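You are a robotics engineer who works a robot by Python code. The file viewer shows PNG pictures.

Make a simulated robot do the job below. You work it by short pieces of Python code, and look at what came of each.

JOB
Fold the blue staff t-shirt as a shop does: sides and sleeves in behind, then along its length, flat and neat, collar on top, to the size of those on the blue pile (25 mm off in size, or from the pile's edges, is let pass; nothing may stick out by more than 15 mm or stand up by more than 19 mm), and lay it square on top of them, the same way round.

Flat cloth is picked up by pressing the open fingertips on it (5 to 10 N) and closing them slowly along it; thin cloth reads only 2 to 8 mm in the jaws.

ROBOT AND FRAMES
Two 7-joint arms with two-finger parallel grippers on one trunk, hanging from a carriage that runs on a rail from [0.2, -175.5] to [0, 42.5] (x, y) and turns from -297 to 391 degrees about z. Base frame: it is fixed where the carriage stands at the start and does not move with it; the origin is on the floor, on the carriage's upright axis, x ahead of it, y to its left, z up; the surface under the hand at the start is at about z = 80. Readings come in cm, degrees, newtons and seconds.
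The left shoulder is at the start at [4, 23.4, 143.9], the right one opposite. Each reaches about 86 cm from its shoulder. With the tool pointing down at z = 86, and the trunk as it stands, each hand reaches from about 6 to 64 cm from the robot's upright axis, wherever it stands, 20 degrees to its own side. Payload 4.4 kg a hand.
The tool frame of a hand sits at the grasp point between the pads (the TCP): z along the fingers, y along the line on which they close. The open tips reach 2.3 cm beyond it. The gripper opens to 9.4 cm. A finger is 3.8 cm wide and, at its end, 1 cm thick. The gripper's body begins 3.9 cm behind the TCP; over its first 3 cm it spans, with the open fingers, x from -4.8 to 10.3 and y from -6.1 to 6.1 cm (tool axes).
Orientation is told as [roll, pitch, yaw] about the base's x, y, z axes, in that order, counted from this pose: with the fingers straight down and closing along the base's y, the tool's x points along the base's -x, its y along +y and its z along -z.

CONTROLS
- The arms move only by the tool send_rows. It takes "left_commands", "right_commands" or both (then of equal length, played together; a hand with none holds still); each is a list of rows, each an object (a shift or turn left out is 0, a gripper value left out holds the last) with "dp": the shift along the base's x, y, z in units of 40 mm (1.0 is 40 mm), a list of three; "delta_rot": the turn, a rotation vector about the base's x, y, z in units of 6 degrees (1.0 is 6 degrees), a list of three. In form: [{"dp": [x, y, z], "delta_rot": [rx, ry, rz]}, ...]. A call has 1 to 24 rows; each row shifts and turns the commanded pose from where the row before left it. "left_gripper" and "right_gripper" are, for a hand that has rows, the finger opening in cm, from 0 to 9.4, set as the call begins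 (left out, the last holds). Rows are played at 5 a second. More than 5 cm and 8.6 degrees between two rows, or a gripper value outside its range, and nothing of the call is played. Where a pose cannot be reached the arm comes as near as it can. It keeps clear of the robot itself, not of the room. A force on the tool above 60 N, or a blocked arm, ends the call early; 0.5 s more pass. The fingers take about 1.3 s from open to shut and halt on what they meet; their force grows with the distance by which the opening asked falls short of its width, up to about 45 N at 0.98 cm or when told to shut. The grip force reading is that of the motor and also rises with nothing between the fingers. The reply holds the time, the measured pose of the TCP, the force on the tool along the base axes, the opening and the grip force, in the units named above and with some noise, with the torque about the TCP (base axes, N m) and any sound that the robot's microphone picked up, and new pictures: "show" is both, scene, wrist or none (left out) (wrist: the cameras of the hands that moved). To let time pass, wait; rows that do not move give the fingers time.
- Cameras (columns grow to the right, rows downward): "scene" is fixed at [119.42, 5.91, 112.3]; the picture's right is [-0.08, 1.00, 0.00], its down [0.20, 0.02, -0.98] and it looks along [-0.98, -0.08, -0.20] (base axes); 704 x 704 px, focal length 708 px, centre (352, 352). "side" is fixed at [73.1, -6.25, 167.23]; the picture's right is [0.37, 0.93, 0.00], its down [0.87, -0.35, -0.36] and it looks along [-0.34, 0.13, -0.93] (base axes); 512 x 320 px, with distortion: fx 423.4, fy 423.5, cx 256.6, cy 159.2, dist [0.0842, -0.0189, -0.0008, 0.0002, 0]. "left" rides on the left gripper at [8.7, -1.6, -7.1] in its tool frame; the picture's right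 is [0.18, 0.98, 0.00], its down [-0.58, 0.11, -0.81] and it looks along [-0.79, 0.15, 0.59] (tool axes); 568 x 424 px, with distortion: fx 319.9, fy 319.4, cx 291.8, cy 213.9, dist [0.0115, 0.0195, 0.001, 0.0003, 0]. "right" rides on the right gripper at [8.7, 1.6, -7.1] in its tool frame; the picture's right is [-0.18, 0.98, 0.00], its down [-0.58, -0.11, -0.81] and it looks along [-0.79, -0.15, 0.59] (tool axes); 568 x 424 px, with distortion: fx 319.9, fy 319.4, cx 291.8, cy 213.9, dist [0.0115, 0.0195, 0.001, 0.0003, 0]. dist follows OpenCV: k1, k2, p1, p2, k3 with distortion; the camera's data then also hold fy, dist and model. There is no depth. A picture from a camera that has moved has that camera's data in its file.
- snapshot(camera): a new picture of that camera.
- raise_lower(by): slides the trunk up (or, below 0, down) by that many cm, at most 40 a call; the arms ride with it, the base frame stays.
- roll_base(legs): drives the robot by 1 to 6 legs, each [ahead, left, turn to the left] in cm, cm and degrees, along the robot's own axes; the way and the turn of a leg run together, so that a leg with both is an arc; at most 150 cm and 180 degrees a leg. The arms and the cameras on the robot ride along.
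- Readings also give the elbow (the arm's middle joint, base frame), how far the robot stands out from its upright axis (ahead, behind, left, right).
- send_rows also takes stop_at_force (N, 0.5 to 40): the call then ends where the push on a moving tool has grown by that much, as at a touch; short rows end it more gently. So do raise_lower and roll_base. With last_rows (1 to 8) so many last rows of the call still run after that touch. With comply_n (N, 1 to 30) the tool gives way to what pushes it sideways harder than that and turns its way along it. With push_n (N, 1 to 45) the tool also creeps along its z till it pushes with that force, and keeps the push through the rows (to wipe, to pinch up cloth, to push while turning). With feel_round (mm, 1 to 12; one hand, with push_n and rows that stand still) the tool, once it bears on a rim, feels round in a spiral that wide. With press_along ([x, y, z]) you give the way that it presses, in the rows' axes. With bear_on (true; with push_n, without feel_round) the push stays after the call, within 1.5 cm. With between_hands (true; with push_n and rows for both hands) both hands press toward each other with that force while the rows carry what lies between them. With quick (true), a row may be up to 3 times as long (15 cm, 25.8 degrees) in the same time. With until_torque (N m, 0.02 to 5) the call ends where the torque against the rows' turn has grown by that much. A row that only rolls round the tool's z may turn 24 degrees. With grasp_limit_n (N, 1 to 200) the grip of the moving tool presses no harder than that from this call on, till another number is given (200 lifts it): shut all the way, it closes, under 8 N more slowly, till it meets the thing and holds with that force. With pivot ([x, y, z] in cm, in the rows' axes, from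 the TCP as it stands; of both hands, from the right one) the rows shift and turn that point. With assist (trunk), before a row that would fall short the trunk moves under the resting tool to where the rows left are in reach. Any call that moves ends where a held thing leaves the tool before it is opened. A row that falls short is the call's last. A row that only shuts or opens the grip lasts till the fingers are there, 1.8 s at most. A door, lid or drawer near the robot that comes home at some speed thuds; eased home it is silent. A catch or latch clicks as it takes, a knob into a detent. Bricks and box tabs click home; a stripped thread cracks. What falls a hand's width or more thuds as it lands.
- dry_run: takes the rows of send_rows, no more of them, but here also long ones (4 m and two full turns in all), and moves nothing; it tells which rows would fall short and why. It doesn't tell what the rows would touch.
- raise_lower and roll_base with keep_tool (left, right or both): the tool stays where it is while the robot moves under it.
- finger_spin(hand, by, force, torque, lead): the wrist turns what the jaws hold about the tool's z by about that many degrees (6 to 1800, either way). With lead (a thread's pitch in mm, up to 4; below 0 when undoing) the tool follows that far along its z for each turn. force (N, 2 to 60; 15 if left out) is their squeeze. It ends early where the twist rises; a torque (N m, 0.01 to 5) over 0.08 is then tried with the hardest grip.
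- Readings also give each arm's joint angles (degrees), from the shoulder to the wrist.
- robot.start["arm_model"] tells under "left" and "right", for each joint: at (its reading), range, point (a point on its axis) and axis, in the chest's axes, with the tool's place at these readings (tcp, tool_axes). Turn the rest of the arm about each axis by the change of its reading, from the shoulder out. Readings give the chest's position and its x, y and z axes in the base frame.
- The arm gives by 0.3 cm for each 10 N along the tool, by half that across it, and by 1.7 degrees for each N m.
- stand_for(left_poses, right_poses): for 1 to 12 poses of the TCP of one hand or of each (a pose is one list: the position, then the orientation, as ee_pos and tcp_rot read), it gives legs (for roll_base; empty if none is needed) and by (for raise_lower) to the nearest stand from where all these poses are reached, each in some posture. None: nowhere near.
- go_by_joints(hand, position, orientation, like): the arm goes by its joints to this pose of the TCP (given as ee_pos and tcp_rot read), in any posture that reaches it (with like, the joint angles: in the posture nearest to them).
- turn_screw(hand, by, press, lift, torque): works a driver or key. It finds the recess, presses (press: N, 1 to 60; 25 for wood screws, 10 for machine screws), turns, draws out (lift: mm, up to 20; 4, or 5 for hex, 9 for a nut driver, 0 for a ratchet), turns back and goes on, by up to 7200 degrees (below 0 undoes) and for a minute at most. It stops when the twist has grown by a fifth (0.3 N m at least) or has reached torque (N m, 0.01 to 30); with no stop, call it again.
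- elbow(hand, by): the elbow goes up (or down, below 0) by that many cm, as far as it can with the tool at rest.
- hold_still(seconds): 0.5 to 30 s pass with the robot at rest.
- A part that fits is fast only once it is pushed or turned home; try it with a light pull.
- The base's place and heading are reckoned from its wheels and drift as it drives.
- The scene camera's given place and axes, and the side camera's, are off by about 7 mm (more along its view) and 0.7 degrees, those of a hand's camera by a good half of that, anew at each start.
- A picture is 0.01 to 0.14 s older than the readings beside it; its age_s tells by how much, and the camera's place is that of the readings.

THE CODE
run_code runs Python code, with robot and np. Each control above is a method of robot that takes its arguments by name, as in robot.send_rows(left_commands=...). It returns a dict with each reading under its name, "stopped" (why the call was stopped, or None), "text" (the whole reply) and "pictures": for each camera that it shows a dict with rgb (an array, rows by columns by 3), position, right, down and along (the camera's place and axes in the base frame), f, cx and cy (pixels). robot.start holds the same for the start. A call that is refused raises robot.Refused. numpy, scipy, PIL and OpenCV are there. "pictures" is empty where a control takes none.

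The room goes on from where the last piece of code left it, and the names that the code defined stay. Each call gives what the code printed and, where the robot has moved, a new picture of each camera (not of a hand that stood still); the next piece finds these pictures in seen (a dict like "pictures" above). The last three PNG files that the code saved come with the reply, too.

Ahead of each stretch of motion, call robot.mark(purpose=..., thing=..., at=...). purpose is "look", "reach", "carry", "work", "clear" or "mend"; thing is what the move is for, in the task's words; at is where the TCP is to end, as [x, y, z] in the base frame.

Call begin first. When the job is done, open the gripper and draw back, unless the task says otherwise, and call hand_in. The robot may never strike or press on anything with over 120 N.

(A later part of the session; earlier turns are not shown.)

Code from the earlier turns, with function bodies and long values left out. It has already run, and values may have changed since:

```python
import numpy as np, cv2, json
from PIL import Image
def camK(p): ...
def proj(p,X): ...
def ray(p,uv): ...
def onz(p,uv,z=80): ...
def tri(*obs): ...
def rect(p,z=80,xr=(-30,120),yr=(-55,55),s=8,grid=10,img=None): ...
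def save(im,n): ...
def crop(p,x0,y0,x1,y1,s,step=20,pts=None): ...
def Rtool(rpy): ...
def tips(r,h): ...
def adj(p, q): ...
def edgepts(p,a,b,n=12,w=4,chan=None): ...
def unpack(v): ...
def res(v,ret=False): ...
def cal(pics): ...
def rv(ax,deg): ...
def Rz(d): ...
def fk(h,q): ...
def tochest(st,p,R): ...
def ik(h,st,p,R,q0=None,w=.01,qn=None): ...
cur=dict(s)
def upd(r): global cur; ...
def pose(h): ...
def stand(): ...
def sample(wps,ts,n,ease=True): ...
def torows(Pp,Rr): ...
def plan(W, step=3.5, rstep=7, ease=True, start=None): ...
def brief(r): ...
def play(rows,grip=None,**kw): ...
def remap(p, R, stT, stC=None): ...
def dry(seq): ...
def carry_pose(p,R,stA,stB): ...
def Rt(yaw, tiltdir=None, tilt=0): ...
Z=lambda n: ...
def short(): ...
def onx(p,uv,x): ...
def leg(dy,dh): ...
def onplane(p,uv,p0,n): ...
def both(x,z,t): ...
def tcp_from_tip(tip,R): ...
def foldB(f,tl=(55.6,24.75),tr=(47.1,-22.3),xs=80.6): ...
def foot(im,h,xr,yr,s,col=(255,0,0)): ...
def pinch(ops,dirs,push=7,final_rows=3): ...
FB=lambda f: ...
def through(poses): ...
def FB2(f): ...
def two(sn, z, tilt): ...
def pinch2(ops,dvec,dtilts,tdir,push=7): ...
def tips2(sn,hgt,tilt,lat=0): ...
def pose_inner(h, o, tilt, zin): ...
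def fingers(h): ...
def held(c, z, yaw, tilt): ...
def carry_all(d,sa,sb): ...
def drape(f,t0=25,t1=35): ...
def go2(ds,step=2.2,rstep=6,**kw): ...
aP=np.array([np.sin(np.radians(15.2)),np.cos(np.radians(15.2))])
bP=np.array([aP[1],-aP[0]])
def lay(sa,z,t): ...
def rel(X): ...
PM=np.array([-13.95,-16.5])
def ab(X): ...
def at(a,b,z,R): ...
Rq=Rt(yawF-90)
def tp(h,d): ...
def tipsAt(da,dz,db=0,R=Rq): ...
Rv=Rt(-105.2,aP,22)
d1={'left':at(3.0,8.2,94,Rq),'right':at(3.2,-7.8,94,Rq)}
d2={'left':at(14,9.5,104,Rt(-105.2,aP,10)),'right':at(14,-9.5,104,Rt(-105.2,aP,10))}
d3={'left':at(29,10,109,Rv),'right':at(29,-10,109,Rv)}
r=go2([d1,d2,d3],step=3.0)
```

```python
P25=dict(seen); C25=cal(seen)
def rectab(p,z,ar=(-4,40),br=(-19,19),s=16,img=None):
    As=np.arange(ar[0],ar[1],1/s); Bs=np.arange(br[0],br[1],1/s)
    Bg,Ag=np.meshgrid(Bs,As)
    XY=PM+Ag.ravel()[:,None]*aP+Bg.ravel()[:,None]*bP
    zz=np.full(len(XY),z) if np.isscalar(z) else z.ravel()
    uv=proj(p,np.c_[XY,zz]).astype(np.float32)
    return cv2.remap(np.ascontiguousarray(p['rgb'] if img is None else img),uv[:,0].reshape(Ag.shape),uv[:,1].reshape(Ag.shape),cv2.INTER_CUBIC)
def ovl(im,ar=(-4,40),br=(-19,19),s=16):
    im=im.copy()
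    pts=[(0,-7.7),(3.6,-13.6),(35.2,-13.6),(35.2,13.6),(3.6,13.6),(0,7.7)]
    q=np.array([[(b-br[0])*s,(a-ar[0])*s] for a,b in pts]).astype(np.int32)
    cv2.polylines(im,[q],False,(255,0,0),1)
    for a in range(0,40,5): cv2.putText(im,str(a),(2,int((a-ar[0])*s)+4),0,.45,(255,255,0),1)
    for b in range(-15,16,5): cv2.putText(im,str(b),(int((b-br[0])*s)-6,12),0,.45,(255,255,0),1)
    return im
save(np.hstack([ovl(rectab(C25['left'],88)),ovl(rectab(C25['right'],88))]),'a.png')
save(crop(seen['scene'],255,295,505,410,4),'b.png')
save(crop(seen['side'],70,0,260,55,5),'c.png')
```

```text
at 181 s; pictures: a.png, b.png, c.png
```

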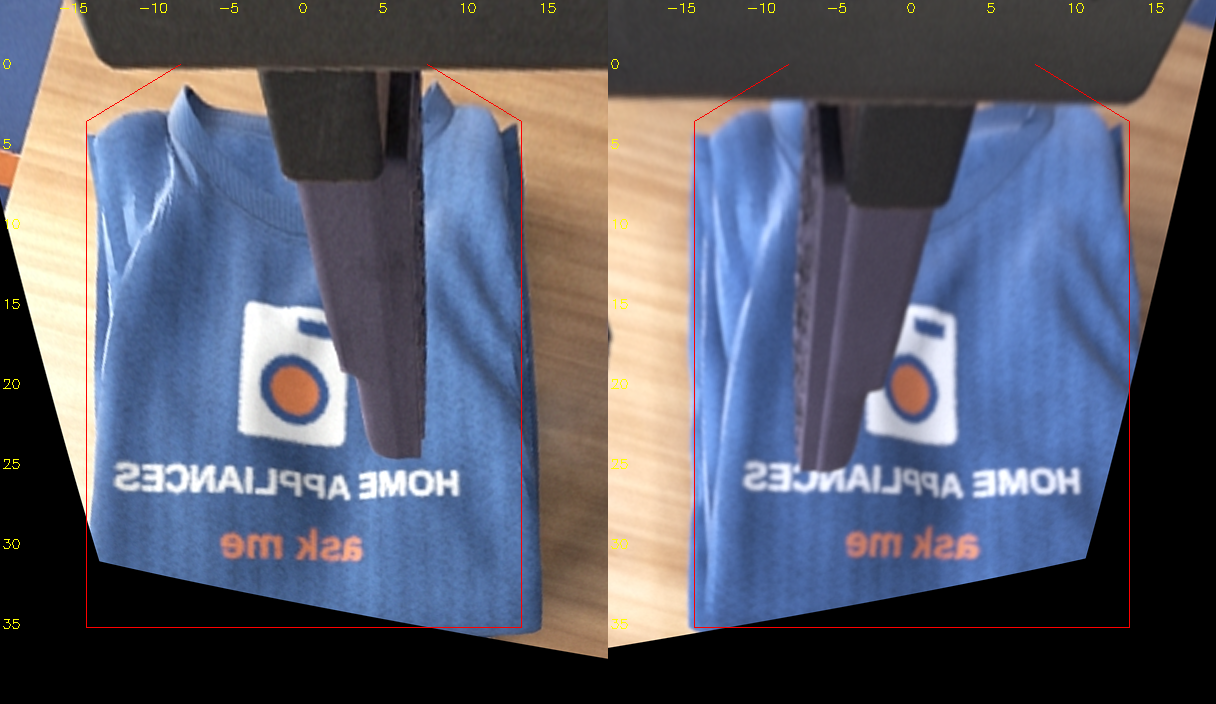

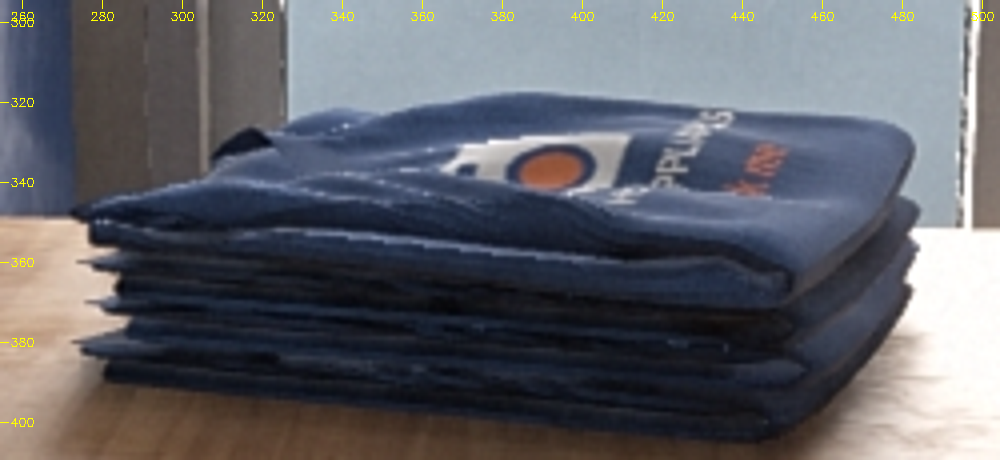

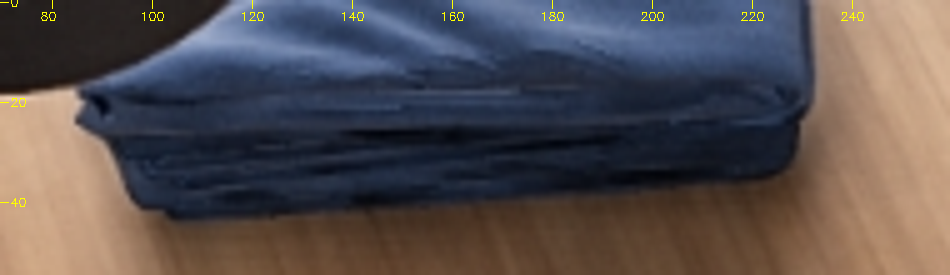

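```python
from scipy.ndimage import gaussian_filter as gf
def hmap(pa,pb,zs=np.arange(85,92.5,.1),s=12,sig=7,ar=(-2,38),br=(-16,16)):
    def prep(p):
        g=np.log(p['rgb'].astype(np.float32).mean(2)+8)
        return g
    ga,gb=prep(pa),prep(pb); sc=[]
    for z in zs:
        A=rectab(pa,z,ar,br,s,img=ga); B=rectab(pb,z,ar,br,s,img=gb)
        A=gf(A,1.2)-gf(A,6); B=gf(B,1.2)-gf(B,6)
        sc.append(gf(A*B,sig)/np.sqrt(gf(A*A,sig)*gf(B*B,sig)+1e-12))
    sc=np.array(sc); return zs[sc.argmax(0)],sc.max(0)
H,S=hmap(C25['left'],C25['right'],sig=10)
s=12
print('     '+' '.join('%5d'%b for b in range(-12,13,2)))
for a in range(4,35,2):
    print('%3d: '%a+' '.join(('%5.1f'%H[(a+2)*s,(b+16)*s] if S[(a+2)*s,(b+16)*s]>.6 else '    .') for b in range(-12,13,2)))
im=cv2.applyColorMap(np.clip((H-85.5)/5.5*255,0,255).astype(np.uint8),cv2.COLORMAP_JET)[...,::-1].copy(); im[S<.55]=0
save(np.hstack([ovl(im,(-2,38),(-16,16),12),ovl(rectab(C25['left'],H,(-2,38),(-16,16),12),(-2,38),(-16,16),12)]),'a.png')
```

```text
-12   -10    -8    -6    -4    -2     0     2     4     6     8    10    12
  4:     .  87.6     .     .     .     .     .     .     .     .     .     .     .
  6:  88.9  88.4     .     .     .     .     .     .     .     .     .     .  87.7
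  8:     .  88.8     .     .     .     .     .     .     .     .     .     .     .
 10:     .  88.9  89.3     .     .     .     .     .     .     .     .  89.1     .
 12:  88.3     .     .     .  88.3     .     .     .     .     .     .  89.4     .
 14:  88.1     .     .     .     .     .     .     .     .     .     .  89.6     .
 16:  88.5     .     .     .  85.3     .  89.2  89.6     .     .     .  89.7     .
 18:     .     .     .     .     .     .  89.1  89.3  89.3     .     .  89.8     .
 20:     .     .     .     .     .     .  88.3  88.2     .     .     .     .     .
 22:     .     .     .     .  90.1  89.9  88.3  88.2     .     .  89.5     .     .
 24:     .  90.4  87.3     .  90.2  90.1  89.2  88.5     .     .     .     .     .
 26:     .  90.3  90.2  85.1  90.4  90.2  91.4  88.6  88.7  89.5  89.6     .     .
 28:     .  87.3  90.2  90.4  90.4  90.1  89.5  88.7  88.7  89.6     .     .     .
 30:     .     .     .     .  89.9  89.5  88.9     .     .     .     .     .     .
 32:     .     .     .     .     .     .     .     .     .     .     .     .     .
 34:     .     .     .     .     .     .     .     .     .     .     .     .     .
at 181 s; pictures: a.png
```

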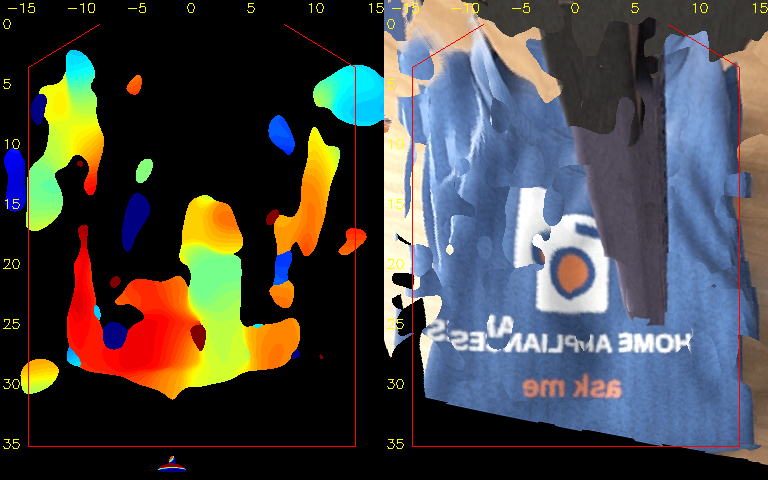

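```python
e1={'left':at(17,10,94,Rq),'right':at(24.5,-6.5,94,Rq)}
e2={'left':at(16.5,10,88.4,Rq),'right':at(24.5,-6.5,88.6,Rq)}
dry([(stand(),e1),(stand(),e2)])
robot.mark(purpose='work',thing='blue staff t-shirt',at=list(e2['right'][0]))
r=go2([e1,e2],step=2.8,grip={'left':1.6,'right':5.5}); brief(r)
r=upd(robot.send_rows(left_commands=Z(7),right_commands=Z(7),push_n=7)); brief(r)
```

```text
every row is in reach
stopped: None t 183.6 stand [-0.12, 33.56, -99.8] 134.07
  left [-0.02, -3.27, 90.63] [0.1, 0.3, -105.1] F [-0.1, 1.8, 1.4] open 1.6 0.0 elb [28.2, -9.7, 122.1] q [72.7, 22.5, -118.2, 109.8, 60.9, -64.9, 92.7]
  right [-13.82, 8.95, 90.9] [0.3, 0.1, -105.2] F [-0.1, 0.2, 1.1] open 5.49 0.2 elb [-46.0, 14.3, 110.6] q [44.7, 34.3, -95.4, 125.6, 41.6, -87.6, 99.5]
  left joints allow a turn about the tool's z of: [280.0, -160.0]
  right joints allow a turn about the tool's z of: [150.0, -310.0]
stopped: None t 185.4 stand [-0.12, 33.56, -99.8] 134.08
  left [-0.04, -3.26, 89.91] [0.1, 0.3, -105.1] F [-0.5, 0.6, 2.0] open 1.6 0.0 elb [28.1, -9.5, 121.6] q [71.9, 22.2, -118.3, 108.8, 60.4, -64.4, 92.5]
  right [-13.85, 8.88, 89.81] [0.3, 0.2, -105.2] F [0.0, -0.6, 2.7] open 5.47 0.0 elb [-45.8, 14.5, 110.3] q [43.9, 34.1, -95.8, 124.0, 40.7, -86.3, 98.7]
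  left joints allow a turn about the tool's z of: [280.0, -160.0]
  right joints allow a turn about the tool's z of: [150.0, -310.0]
at 185 s; pictures: scene, right, left, side
```

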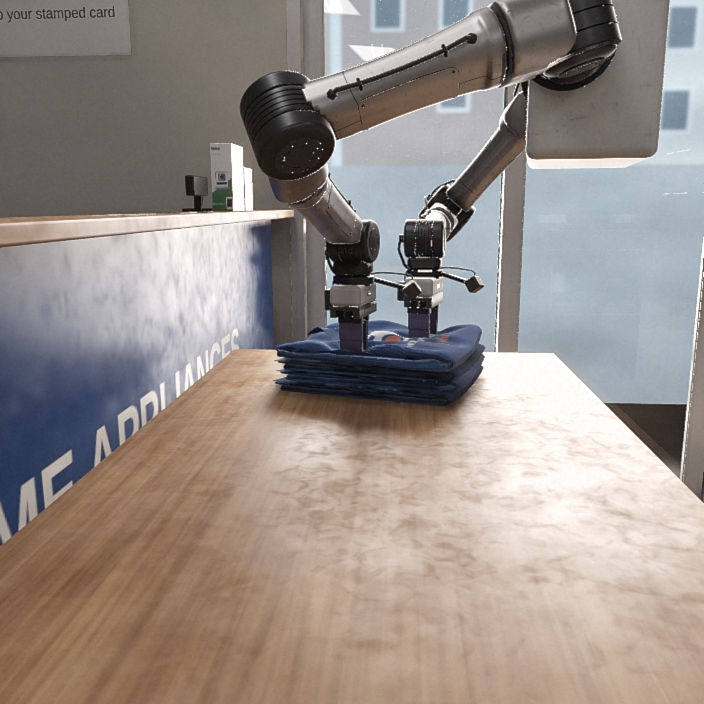

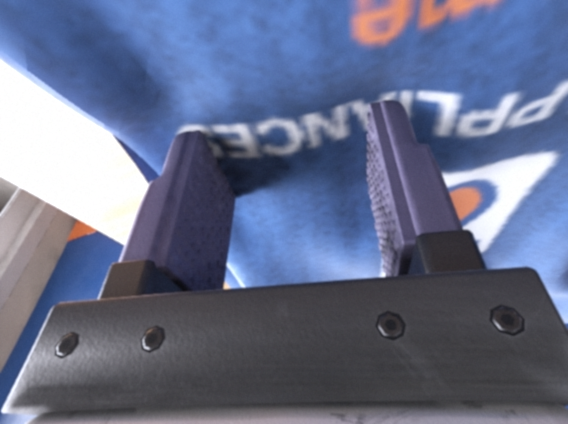

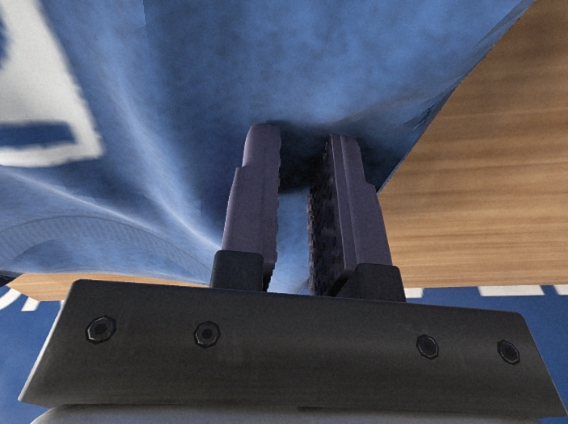

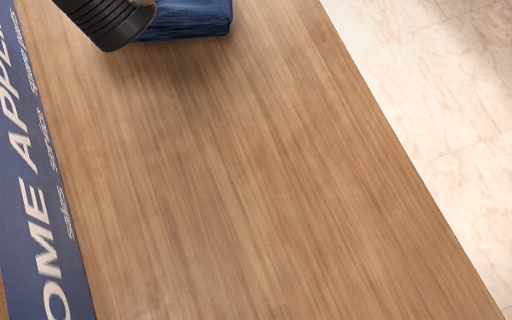

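```python
r=upd(robot.send_rows(left_commands=Z(8),right_commands=Z(8),push_n=8)); brief(r)
u={'left':at(16.5,10,93.5,Rq),'right':at(24.5,-6.5,93.5,Rq)}
r=go2([u],step=2.0); brief(r)
```

```text
stopped: None t 187.6 stand [-0.12, 33.56, -99.8] 134.08
  left [-0.09, -3.28, 89.26] [0.1, 0.3, -105.1] F [-0.3, 2.0, 6.7] open 1.6 0.0 elb [27.9, -9.4, 121.1] q [71.2, 22.0, -118.5, 107.9, 59.9, -64.1, 92.3]
  right [-13.82, 8.89, 89.47] [0.4, 0.0, -105.2] F [0.5, -0.9, 7.2] open 5.47 0.0 elb [-45.8, 14.7, 110.1] q [43.6, 34.1, -95.9, 123.6, 40.2, -85.9, 98.6]
  left joints allow a turn about the tool's z of: [280.0, -160.0]
  right joints allow a turn about the tool's z of: [150.0, -310.0]
stopped: None t 189.0 stand [-0.12, 33.56, -99.8] 134.04
  left [0.09, -3.16, 95.69] [-0.4, 0.1, -105.1] F [-1.3, 0.3, -0.2] open 1.6 0.0 elb [29.3, -10.3, 124.9] q [77.2, 24.6, -115.5, 116.3, 64.4, -68.3, 94.0]
  right [-13.8, 8.93, 95.54] [-0.1, 0.0, -105.2] F [0.9, -0.8, -0.6] open 5.49 0.0 elb [-46.2, 13.2, 111.7] q [47.1, 34.3, -91.9, 131.6, 46.1, -94.0, 101.7]
  left joints allow a turn about the tool's z of: [280.0, -120.0]
  right joints allow a turn about the tool's z of: [100.0, -310.0]
at 189 s; pictures: scene, right, left, side
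```

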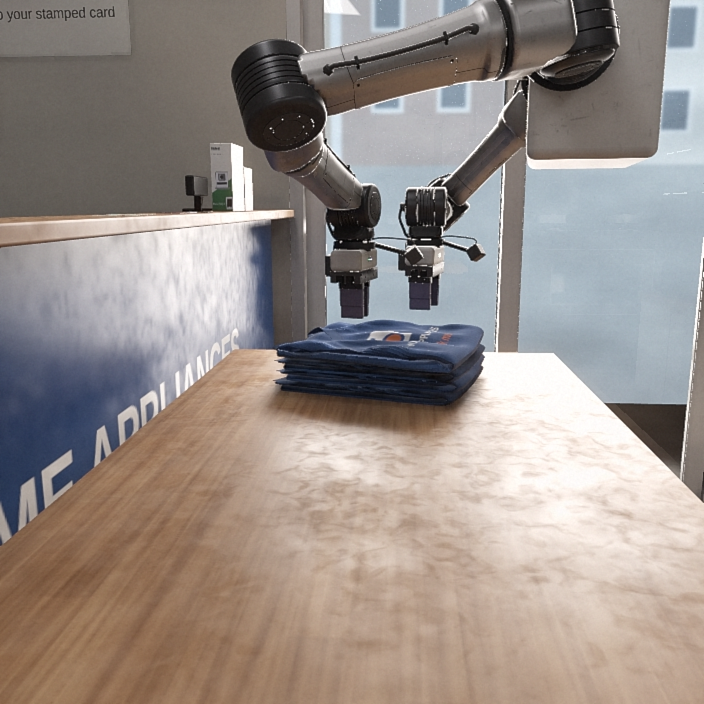

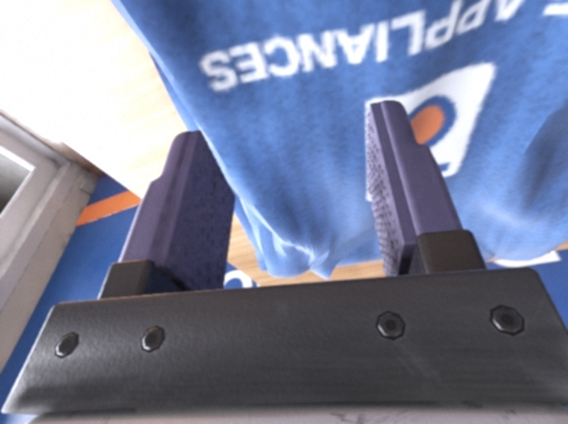

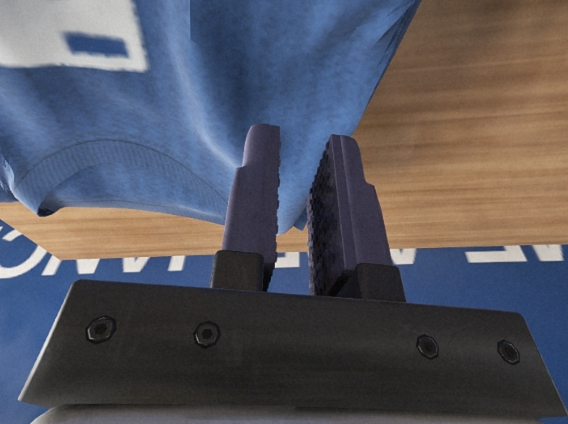

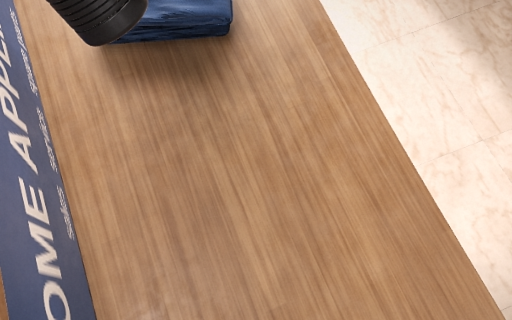

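```python
P26=dict(seen); C26=cal(seen)
save(np.vstack([crop(P25['scene'],255,305,505,385,4),crop(P26['scene'],255,305,505,385,4)]),'a.png')
for b in (-11,-6,0,10):
    print(b,[ (z,np.round(proj(C26['scene'],np.r_[PM+20*aP+b*bP,z])[0],1).tolist()) for z in (87,88,89,90,91)])
```

```text
-11 [(87, [405.2, 333.8]), (88, [405.3, 328.8]), (89, [405.4, 323.9]), (90, [405.4, 318.9]), (91, [405.5, 313.9])]
-6 [(87, [398.4, 338.1]), (88, [398.5, 333.0]), (89, [398.5, 327.9]), (90, [398.6, 322.7]), (91, [398.7, 317.6])]
0 [(87, [389.6, 343.8]), (88, [389.7, 338.4]), (89, [389.7, 333.1]), (90, [389.8, 327.7]), (91, [389.8, 322.4])]
10 [(87, [373.2, 354.3]), (88, [373.2, 348.6]), (89, [373.2, 342.9]), (90, [373.2, 337.1]), (91, [373.3, 331.3])]
at 189 s; pictures: a.png
```

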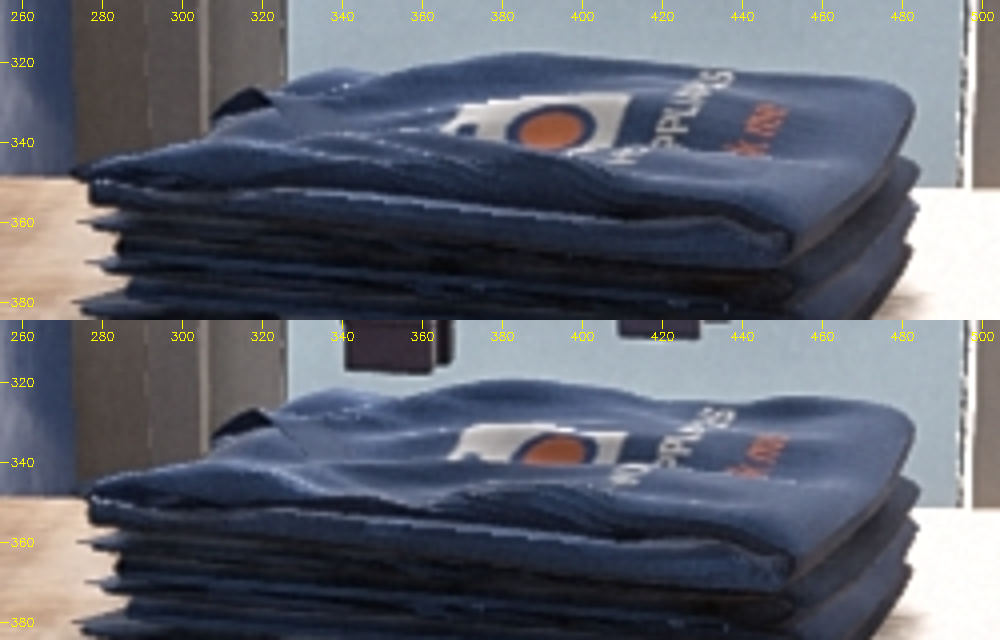

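```python
def pat(L,Rr,gl,gr,zl=87.3,zr=87.3,f=8,n=7,up=92.5):
    e1={'left':at(*L,up-.5,Rq),'right':at(*Rr,up-.5,Rq)}
    e2={'left':at(*L,zl,Rq),'right':at(*Rr,zr,Rq)}
    robot.mark(purpose='work',thing='blue staff t-shirt',at=list(e2['right'][0]))
    r=go2([e1],step=3.0,grip={'left':gl,'right':gr})
    if r['stopped']: brief(r); return r
    r=go2([e2],step=1.6)
    if r['stopped']: brief(r); return r
    r=upd(robot.send_rows(left_commands=Z(n),right_commands=Z(n),push_n=f))
    print({h:(round(cur[h+'_ee_pos'][2]-2.3,2),cur[h+'_force']) for h in('left','right')},r['stopped'])
    r=go2([{'left':at(*L,up,Rq),'right':at(*Rr,up,Rq)}],step=2.2)
    return r
dry([(stand(),{'left':at(23,8,92,Rq),'right':at(30.5,-7.5,92,Rq)}),(stand(),{'left':at(23,8,87,Rq),'right':at(30.5,-7.5,87,Rq)})])
r=pat((23,8),(30.5,-7.3),5.0,6.0,87.2,87.0)
Pm=robot.snapshot(camera='scene')['pictures']['scene']
r=pat((9.5,9.5),(16.5,-7.3),2.5,5.0,87.3,87.5); brief(r)
Pn=robot.snapshot(camera='scene')['pictures']['scene']
save(np.vstack([crop(p,255,305,505,385,4) for p in (P26['scene'],Pm,Pn)]),'a.png')
```

```text
every row is in reach
{'left': (86.97, [2.7, 1.5, 6.7]), 'right': (86.96, [-1.2, 0.0, 7.5])} None
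{'left': (86.96, [1.3, -0.1, 7.9]), 'right': (87.0, [1.8, -0.4, 7.3])} None
stopped: None t 199.4 stand [-0.12, 33.56, -99.8] 134.08
  left [-2.25, -9.83, 94.59] [-0.4, -0.2, -104.9] F [-0.1, -0.9, -1.6] open 2.5 0.0 elb [27.59, -10.5, 124.5] q [76.4, 21.9, -112.2, 102.5, 70.2, -66.6, 82.2]
  right [-16.72, 1.41, 94.55] [-0.1, -0.2, -105.4] F [0.6, -0.1, -1.8] open 4.99 0.0 elb [-47.4, 12.3, 113.9] q [50.9, 36.1, -88.2, 120.7, 51.8, -87.9, 90.4]
  left joints allow a turn about the tool's z of: [260.0, -130.0]
  right joints allow a turn about the tool's z of: [110.0, -290.0]
at 199 s; pictures: scene, right, left, side, a.png
```

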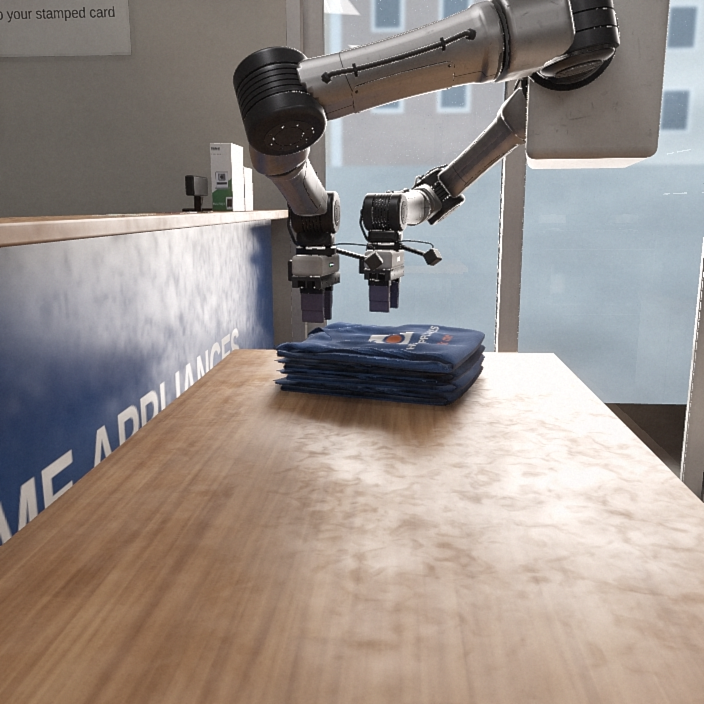

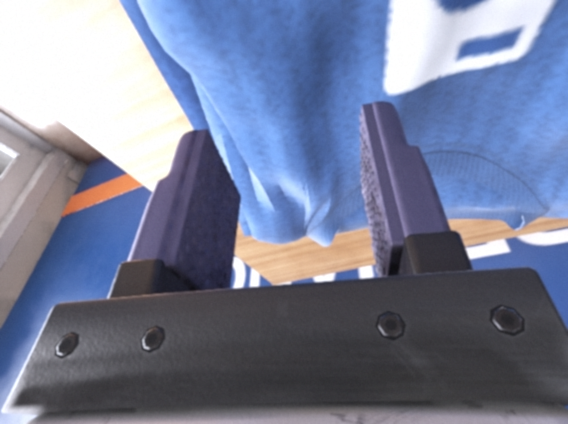

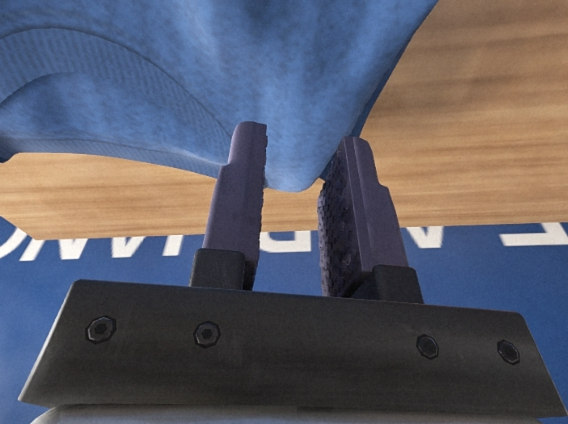

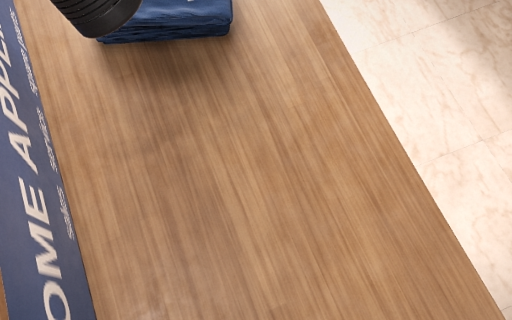

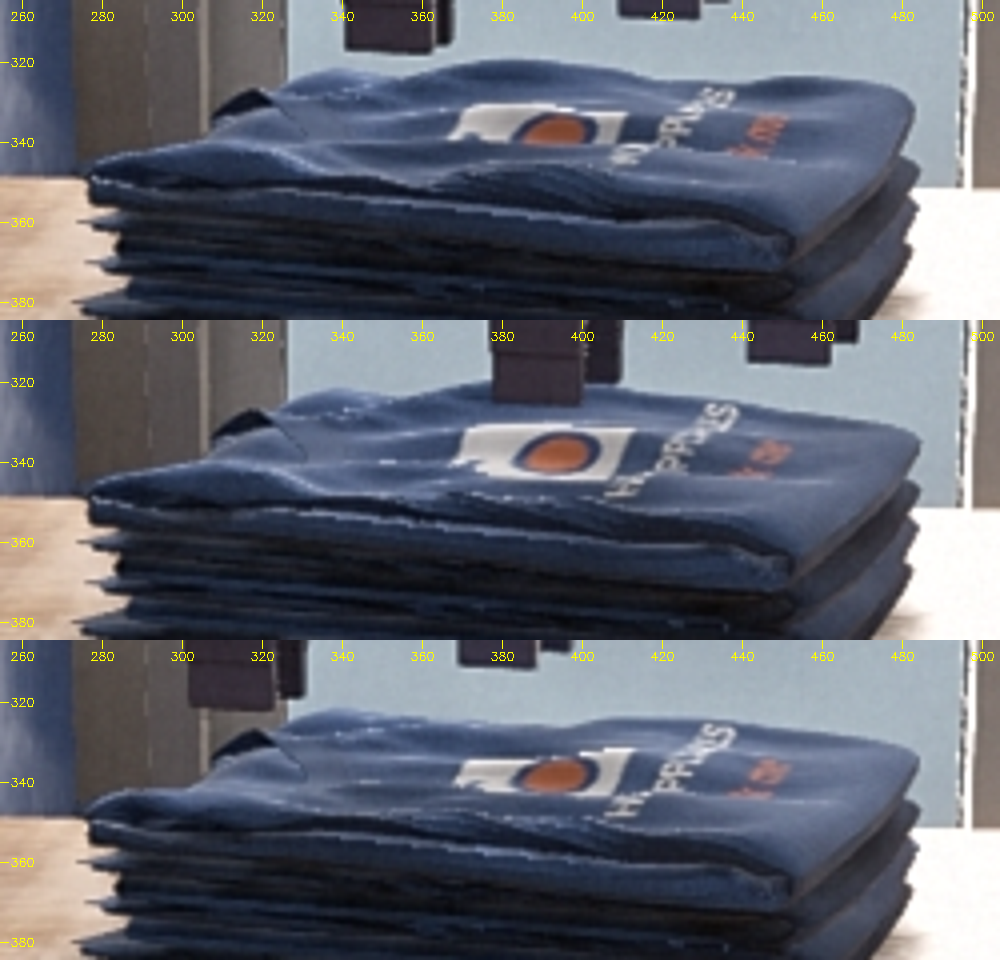

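```python
P27=dict(seen)
A1={'left':at(16.5,2.2,92,Rq),'right':at(6.5,-10.7,92,Rq)}
A2={'left':at(16.5,2.2,87,Rq),'right':at(6.5,-10.7,87,Rq)}
rr=dry([(stand(),A1),(stand(),A2)])
B1={'left':at(30,6.5,92,Rq),'right':at(22.5,-7.3,92,Rq)}
rr2=dry([(stand(),A1),(stand(),B1)])
if 'every row' in rr['text'] and 'every row' in rr2['text']:
    r=pat((16.5,2.2),(6.5,-10.7),6.0,1.5,87.3,87.3); brief(r)
    Pm=robot.snapshot(camera='scene')['pictures']['scene']
    save(np.vstack([crop(p,255,305,505,385,4) for p in (P27['scene'],Pm)]),'a.png')
```

```text
every row is in reach
every row is in reach
{'left': (86.75, [1.1, 1.8, 6.5]), 'right': (86.89, [0.1, -0.2, 6.7])} None
stopped: None t 205.1 stand [-0.12, 33.56, -99.8] 133.97
  left [-7.42, -1.14, 94.63] [0.1, 0.0, -105.4] F [0.5, 0.6, -0.6] open 6.01 0.1 elb [21.7, -10.3, 122.5] q [73.9, 12.8, -112.8, 108.4, 65.6, -71.4, 97.4]
  right [-22.57, -7.36, 94.51] [-0.2, 0.1, -105.1] F [0.3, -0.1, -0.7] open 1.48 0.1 elb [-48.6, 11.5, 116.4] q [55.3, 38.1, -84.0, 106.4, 59.5, -83.0, 74.1]
  left joints allow a turn about the tool's z of: [280.0, -110.0]
  right joints allow a turn about the tool's z of: [130.0, -260.0]
at 205 s; pictures: scene, right, left, side, a.png
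```

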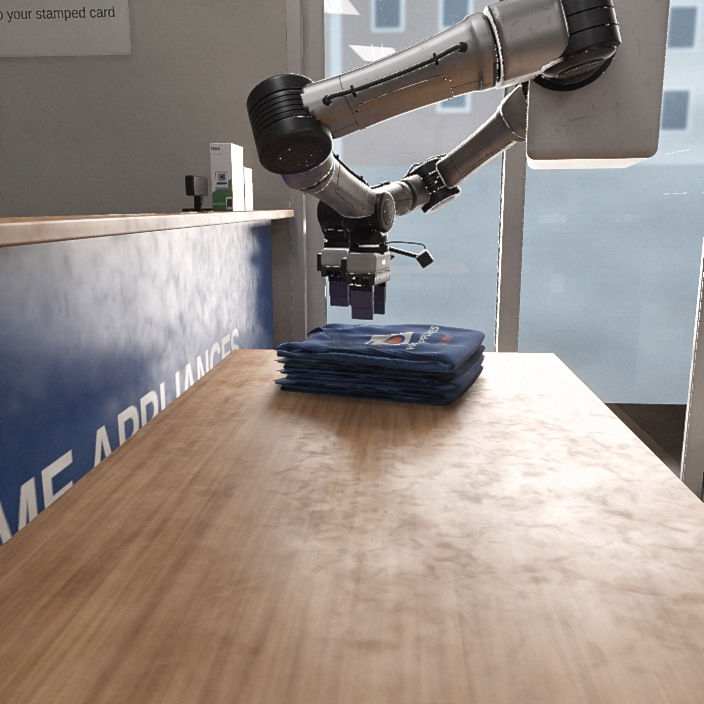

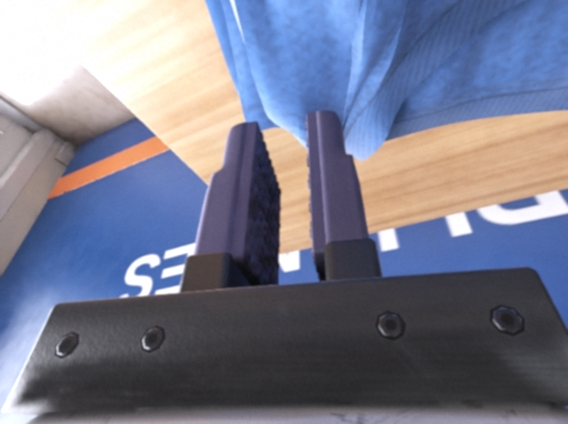

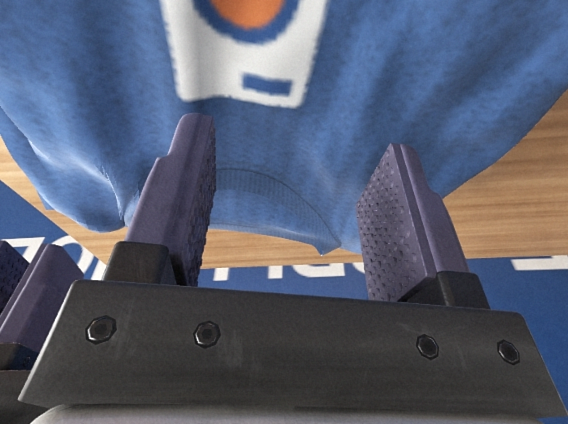

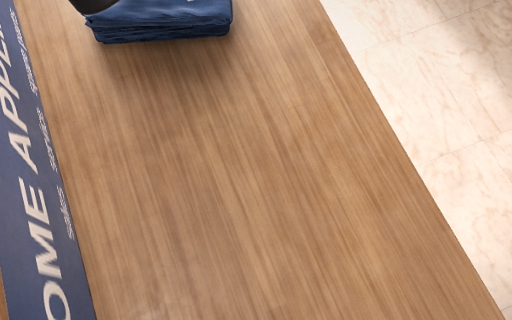

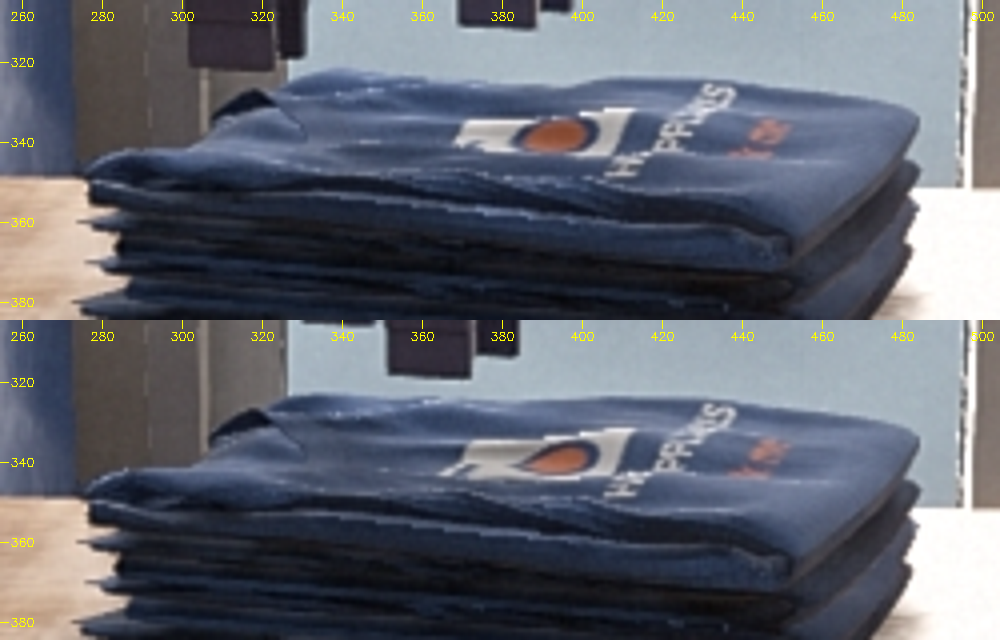

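```python
P28=dict(seen)
r=pat((27.5,6.3),(22.8,-7.2),7.0,6.5,87.1,87.2)
d3={'left':at(31,11,109,Rt(-105.2,aP,22)),'right':at(31,-11,109,Rt(-105.2,aP,22))}
rr=dry([(stand(),d3)])
if 'every row' not in rr['text']:
    d3={'left':at(29,10,109,Rv),'right':at(29,-10,109,Rv)}
robot.mark(purpose='clear',thing='blue staff t-shirt',at=list(d3['left'][0]))
r=go2([d3],step=3.0,grip={'left':9.4,'right':9.4}); brief(r)
```

```text
{'left': (86.9, [-0.5, 0.0, 7.4]), 'right': (87.14, [0.4, -1.1, 7.0])} None
right hand would fall short: row 1 (row 1: joint 4 at its end (1 is at the shoulder); short by 4.7 cm and 5.0 degrees; the last pose is in reach with the trunk moved by 10.0 cm; with assist the robot looks for a place from which the rows are in reach)
stopped: None t 212.1 stand [-0.12, 33.56, -99.8] 134.05
  left [3.02, 7.98, 111.14] [-0.3, 21.8, -105.4] F [1.0, -0.9, -2.0] open 9.4 0.0 elb [31.2, -10.9, 130.3] q [84.7, 28.2, -101.1, 136.2, 98.4, -79.1, 100.5]
  right [-16.18, 13.2, 111.12] [-0.2, 21.7, -105.1] F [2.0, -0.8, 0.4] open 9.4 0.0 elb [-49.1, 10.9, 117.9] q [57.2, 38.7, -74.2, 144.0, 91.5, -100.6, 109.1]
  left joints allow a turn about the tool's z of: [270.0, -70.0]
  right joints allow a turn about the tool's z of: [60.0, -280.0]
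at 212 s; pictures: scene, right, left, side
```

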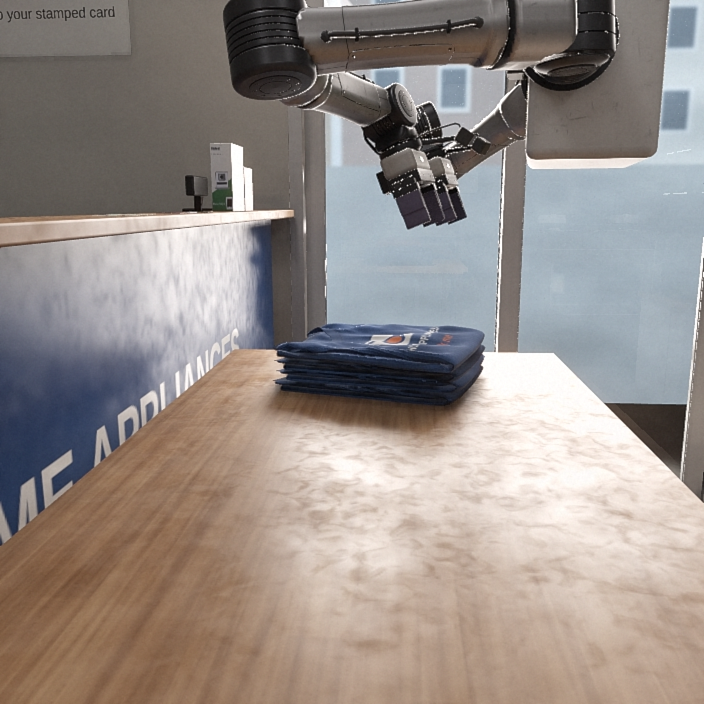

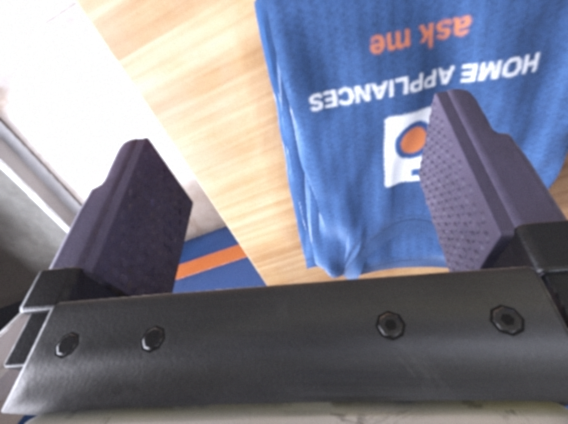

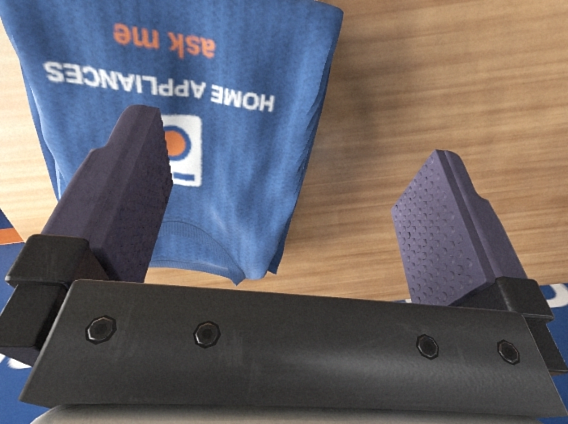

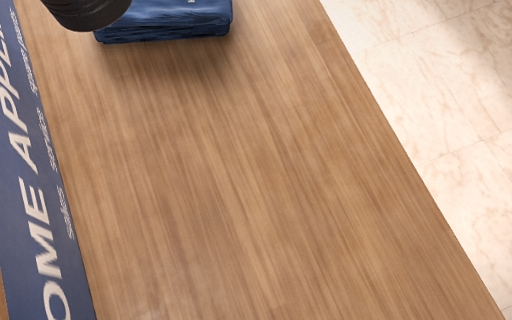

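```python
P29=dict(seen); C29=cal(seen)
acc={c:[seen[c]['rgb'].astype(float)] for c in('left','right','scene','side')}
for i in range(4):
    for c in acc: acc[c].append(robot.snapshot(camera=c)['pictures'][c]['rgb'].astype(float))
for c in acc:
    C29[c]=dict(C29[c]); C29[c]['rgb']=np.mean(acc[c],0).round().astype(np.uint8)
H,S=hmap(C29['left'],C29['right'],sig=10)
s=12
print('     '+' '.join('%5d'%b for b in range(-12,13,2)))
for a in range(4,35,2):
    print('%3d: '%a+' '.join(('%5.1f'%H[(a+2)*s,(b+16)*s] if S[(a+2)*s,(b+16)*s]>.6 else '    .') for b in range(-12,13,2)))
save(np.hstack([ovl(rectab(C29['left'],87.2)),ovl(rectab(C29['right'],87.2))]),'a.png')
save(crop(C29['scene'],255,295,505,410,5),'b.png')
save(crop(C29['side'],70,0,260,55,6),'c.png')
```

```text
-12   -10    -8    -6    -4    -2     0     2     4     6     8    10    12
  4:     .     .     .     .     .     .  86.9  87.0  86.7     .     .     .     .
  6:     .     .     .     .     .     .  86.8  86.9     .     .     .     .     .
  8:     .     .     .     .     .     .  89.2     .     .     .     .     .     .
 10:     .     .     .     .     .     .     .     .     .     .     .     .     .
 12:     .     .     .     .     .     .     .     .     .     .     .     .     .
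 14:  88.3     .     .     .     .     .     .     .     .     .     .     .     .
 16:  88.2     .     .     .     .     .     .     .     .     .     .     .     .
 18:     .     .     .     .     .     .     .     .     .     .     .     .     .
 20:  89.0  89.2     .     .     .     .     .     .     .     .     .     .     .
 22:  88.7  89.1  89.3     .     .     .     .     .     .     .     .     .     .
 24:     .  89.2  89.3  89.3     .     .  88.2     .     .     .  88.9     .     .
 26:     .  89.4  89.2  89.3  89.4  89.4  89.1  88.4  88.4  89.0  88.9     .     .
 28:     .  89.4  89.1  89.3  89.5  89.4  89.0  88.4  88.4  89.1  88.8     .     .
 30:  89.2     .     .     .  89.1  88.9     .     .     .     .     .     .     .
 32:     .     .     .     .     .     .     .     .     .     .     .     .     .
 34:     .     .     .     .     .     .     .     .     .     .     .     .     .
at 212 s; pictures: a.png, b.png, c.png
```

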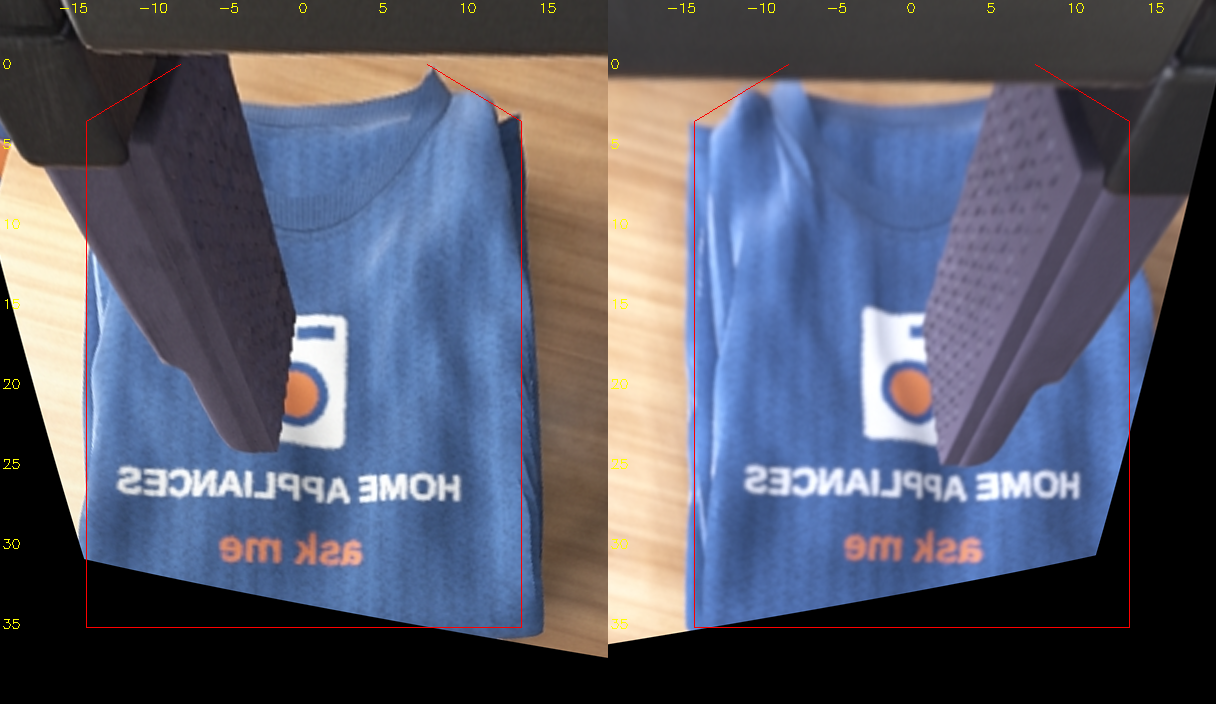

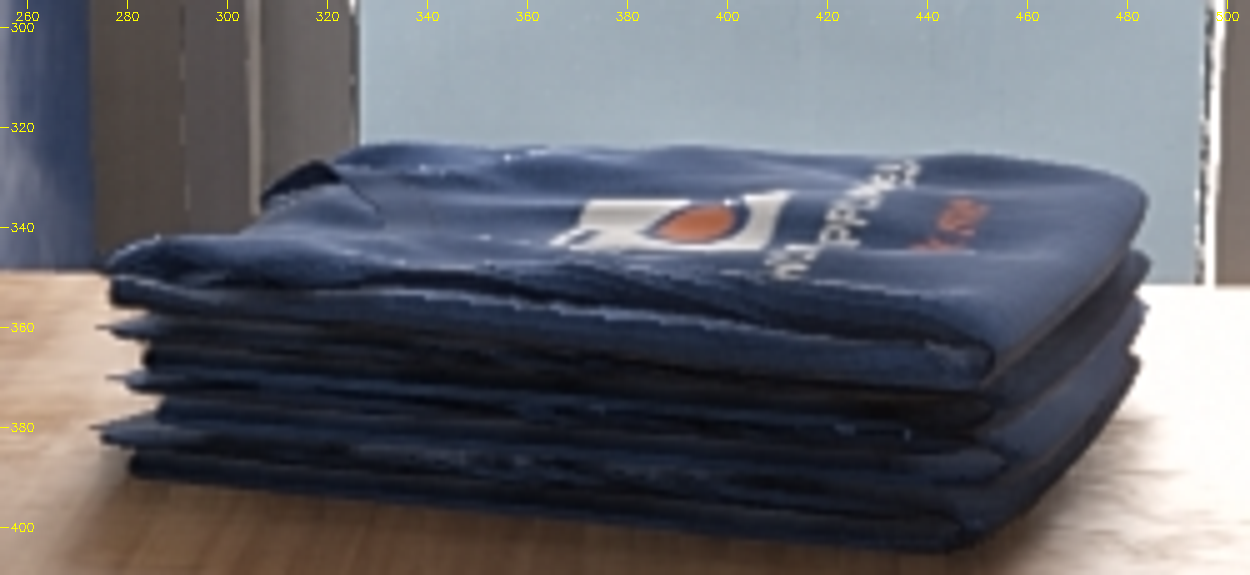

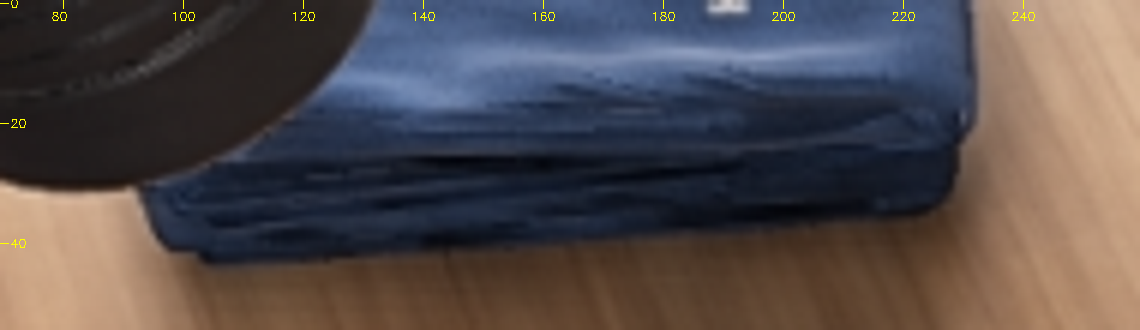

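```python
def tipcorners(tcp,rot,op):
    R=Rtool(rot); out=[]
    for sy in(1,-1):
        for sx in(1,-1):
            for e in (0,1): out.append(np.array(tcp)+R@np.array([1.9*sx,sy*(op/2+e),2.3]))
    return np.array(out)
ims=[]
for Pp,L,Rr in ((P26,([0.09,-3.16,95.69],[-0.4,0.1,-105.1],1.6),([-13.8,8.93,95.54],[-0.1,0,-105.2],5.49)),
                (P27,([-2.25,-9.83,94.59],[-0.4,-0.2,-104.9],2.5),([-16.72,1.41,94.55],[-0.1,-0.2,-105.4],4.99))):
    c=cal(Pp)['scene']
    pts=np.vstack([proj(c,tipcorners(*L)),proj(c,tipcorners(*Rr))])
    ims.append(crop(c,290,295,450,335,7,pts=pts))
save(np.vstack(ims),'a.png')
# far silhouette heights
g=C29['scene']['rgb'].astype(float).mean(2)
for u in range(334,482,8):
    col=g[312:345,u]; hi=col[:4].mean(); 
    i=np.argmax(col<hi-45); lo=col[i+2]; mid=(hi+lo)/2; j=np.argmax(col<mid); v=312+j-1+(col[j-1]-mid)/(col[j-1]-col[j])
    C,D=ray(C29['scene'],[(u,v)]); D=D[0]; o=[]
    for b in(-12,-9,-5):
        t=(b-(C[:2]-PM)@bP)/(D[:2]@bP); o.append(ab(C+t*D))
    print(u,round(v,1),o)
save(np.array(Image.fromarray(C29['left']['rgb'][:300,:360]).resize((1080,900),Image.BICUBIC)),'b.png')
save(np.array(Image.fromarray(C29['right']['rgb'][:300,230:568]).resize((1014,900),Image.BICUBIC)),'c.png')
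```

```text
334 323.3 ['a 4.5 b -12.0 z 88.1', 'a 5.6 b -9.0 z 88.7', 'a 7.1 b -5.0 z 89.4']
342 323.7 ['a 6.2 b -12.0 z 88.1', 'a 7.3 b -9.0 z 88.7', 'a 8.8 b -5.0 z 89.4']
350 324.0 ['a 8.0 b -12.0 z 88.2', 'a 9.0 b -9.0 z 88.7', 'a 10.5 b -5.0 z 89.4']
358 324.4 ['a 9.7 b -12.0 z 88.2', 'a 10.7 b -9.0 z 88.7', 'a 12.1 b -5.0 z 89.4']
366 325.8 ['a 11.4 b -12.0 z 88.0', 'a 12.4 b -9.0 z 88.5', 'a 13.8 b -5.0 z 89.2']
374 326.7 ['a 13.2 b -12.0 z 87.9', 'a 14.1 b -9.0 z 88.4', 'a 15.4 b -5.0 z 89.1']
382 325.5 ['a 14.9 b -12.0 z 88.2', 'a 15.8 b -9.0 z 88.8', 'a 17.0 b -5.0 z 89.5']
390 323.9 ['a 16.5 b -12.0 z 88.7', 'a 17.4 b -9.0 z 89.2', 'a 18.6 b -5.0 z 89.9']
398 324.4 ['a 18.2 b -12.0 z 88.6', 'a 19.0 b -9.0 z 89.2', 'a 20.2 b -5.0 z 89.8']
406 324.7 ['a 19.9 b -12.0 z 88.7', 'a 20.7 b -9.0 z 89.2', 'a 21.7 b -5.0 z 89.9']
414 325.4 ['a 21.5 b -12.0 z 88.6', 'a 22.3 b -9.0 z 89.1', 'a 23.3 b -5.0 z 89.8']
422 325.7 ['a 23.1 b -12.0 z 88.6', 'a 23.9 b -9.0 z 89.2', 'a 24.8 b -5.0 z 89.9']
430 336.3 ['a 24.8 b -12.0 z 86.6', 'a 25.5 b -9.0 z 87.2', 'a 26.4 b -5.0 z 87.9']
438 325.9 ['a 26.4 b -12.0 z 88.8', 'a 27.0 b -9.0 z 89.3', 'a 27.9 b -5.0 z 90.0']
446 325.6 ['a 28.0 b -12.0 z 88.9', 'a 28.6 b -9.0 z 89.4', 'a 29.4 b -5.0 z 90.1']
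454 326.0 ['a 29.6 b -12.0 z 88.9', 'a 30.1 b -9.0 z 89.4', 'a 30.9 b -5.0 z 90.1']
462 326.9 ['a 31.1 b -12.0 z 88.8', 'a 31.7 b -9.0 z 89.4', 'a 32.4 b -5.0 z 90.0']
470 327.8 ['a 32.7 b -12.0 z 88.8', 'a 33.2 b -9.0 z 89.3', 'a 33.9 b -5.0 z 90.0']
478 329.8 ['a 34.3 b -12.0 z 88.4', 'a 34.7 b -9.0 z 89.0', 'a 35.4 b -5.0 z 89.7']
at 212 s; pictures: a.png, b.png, c.png
```

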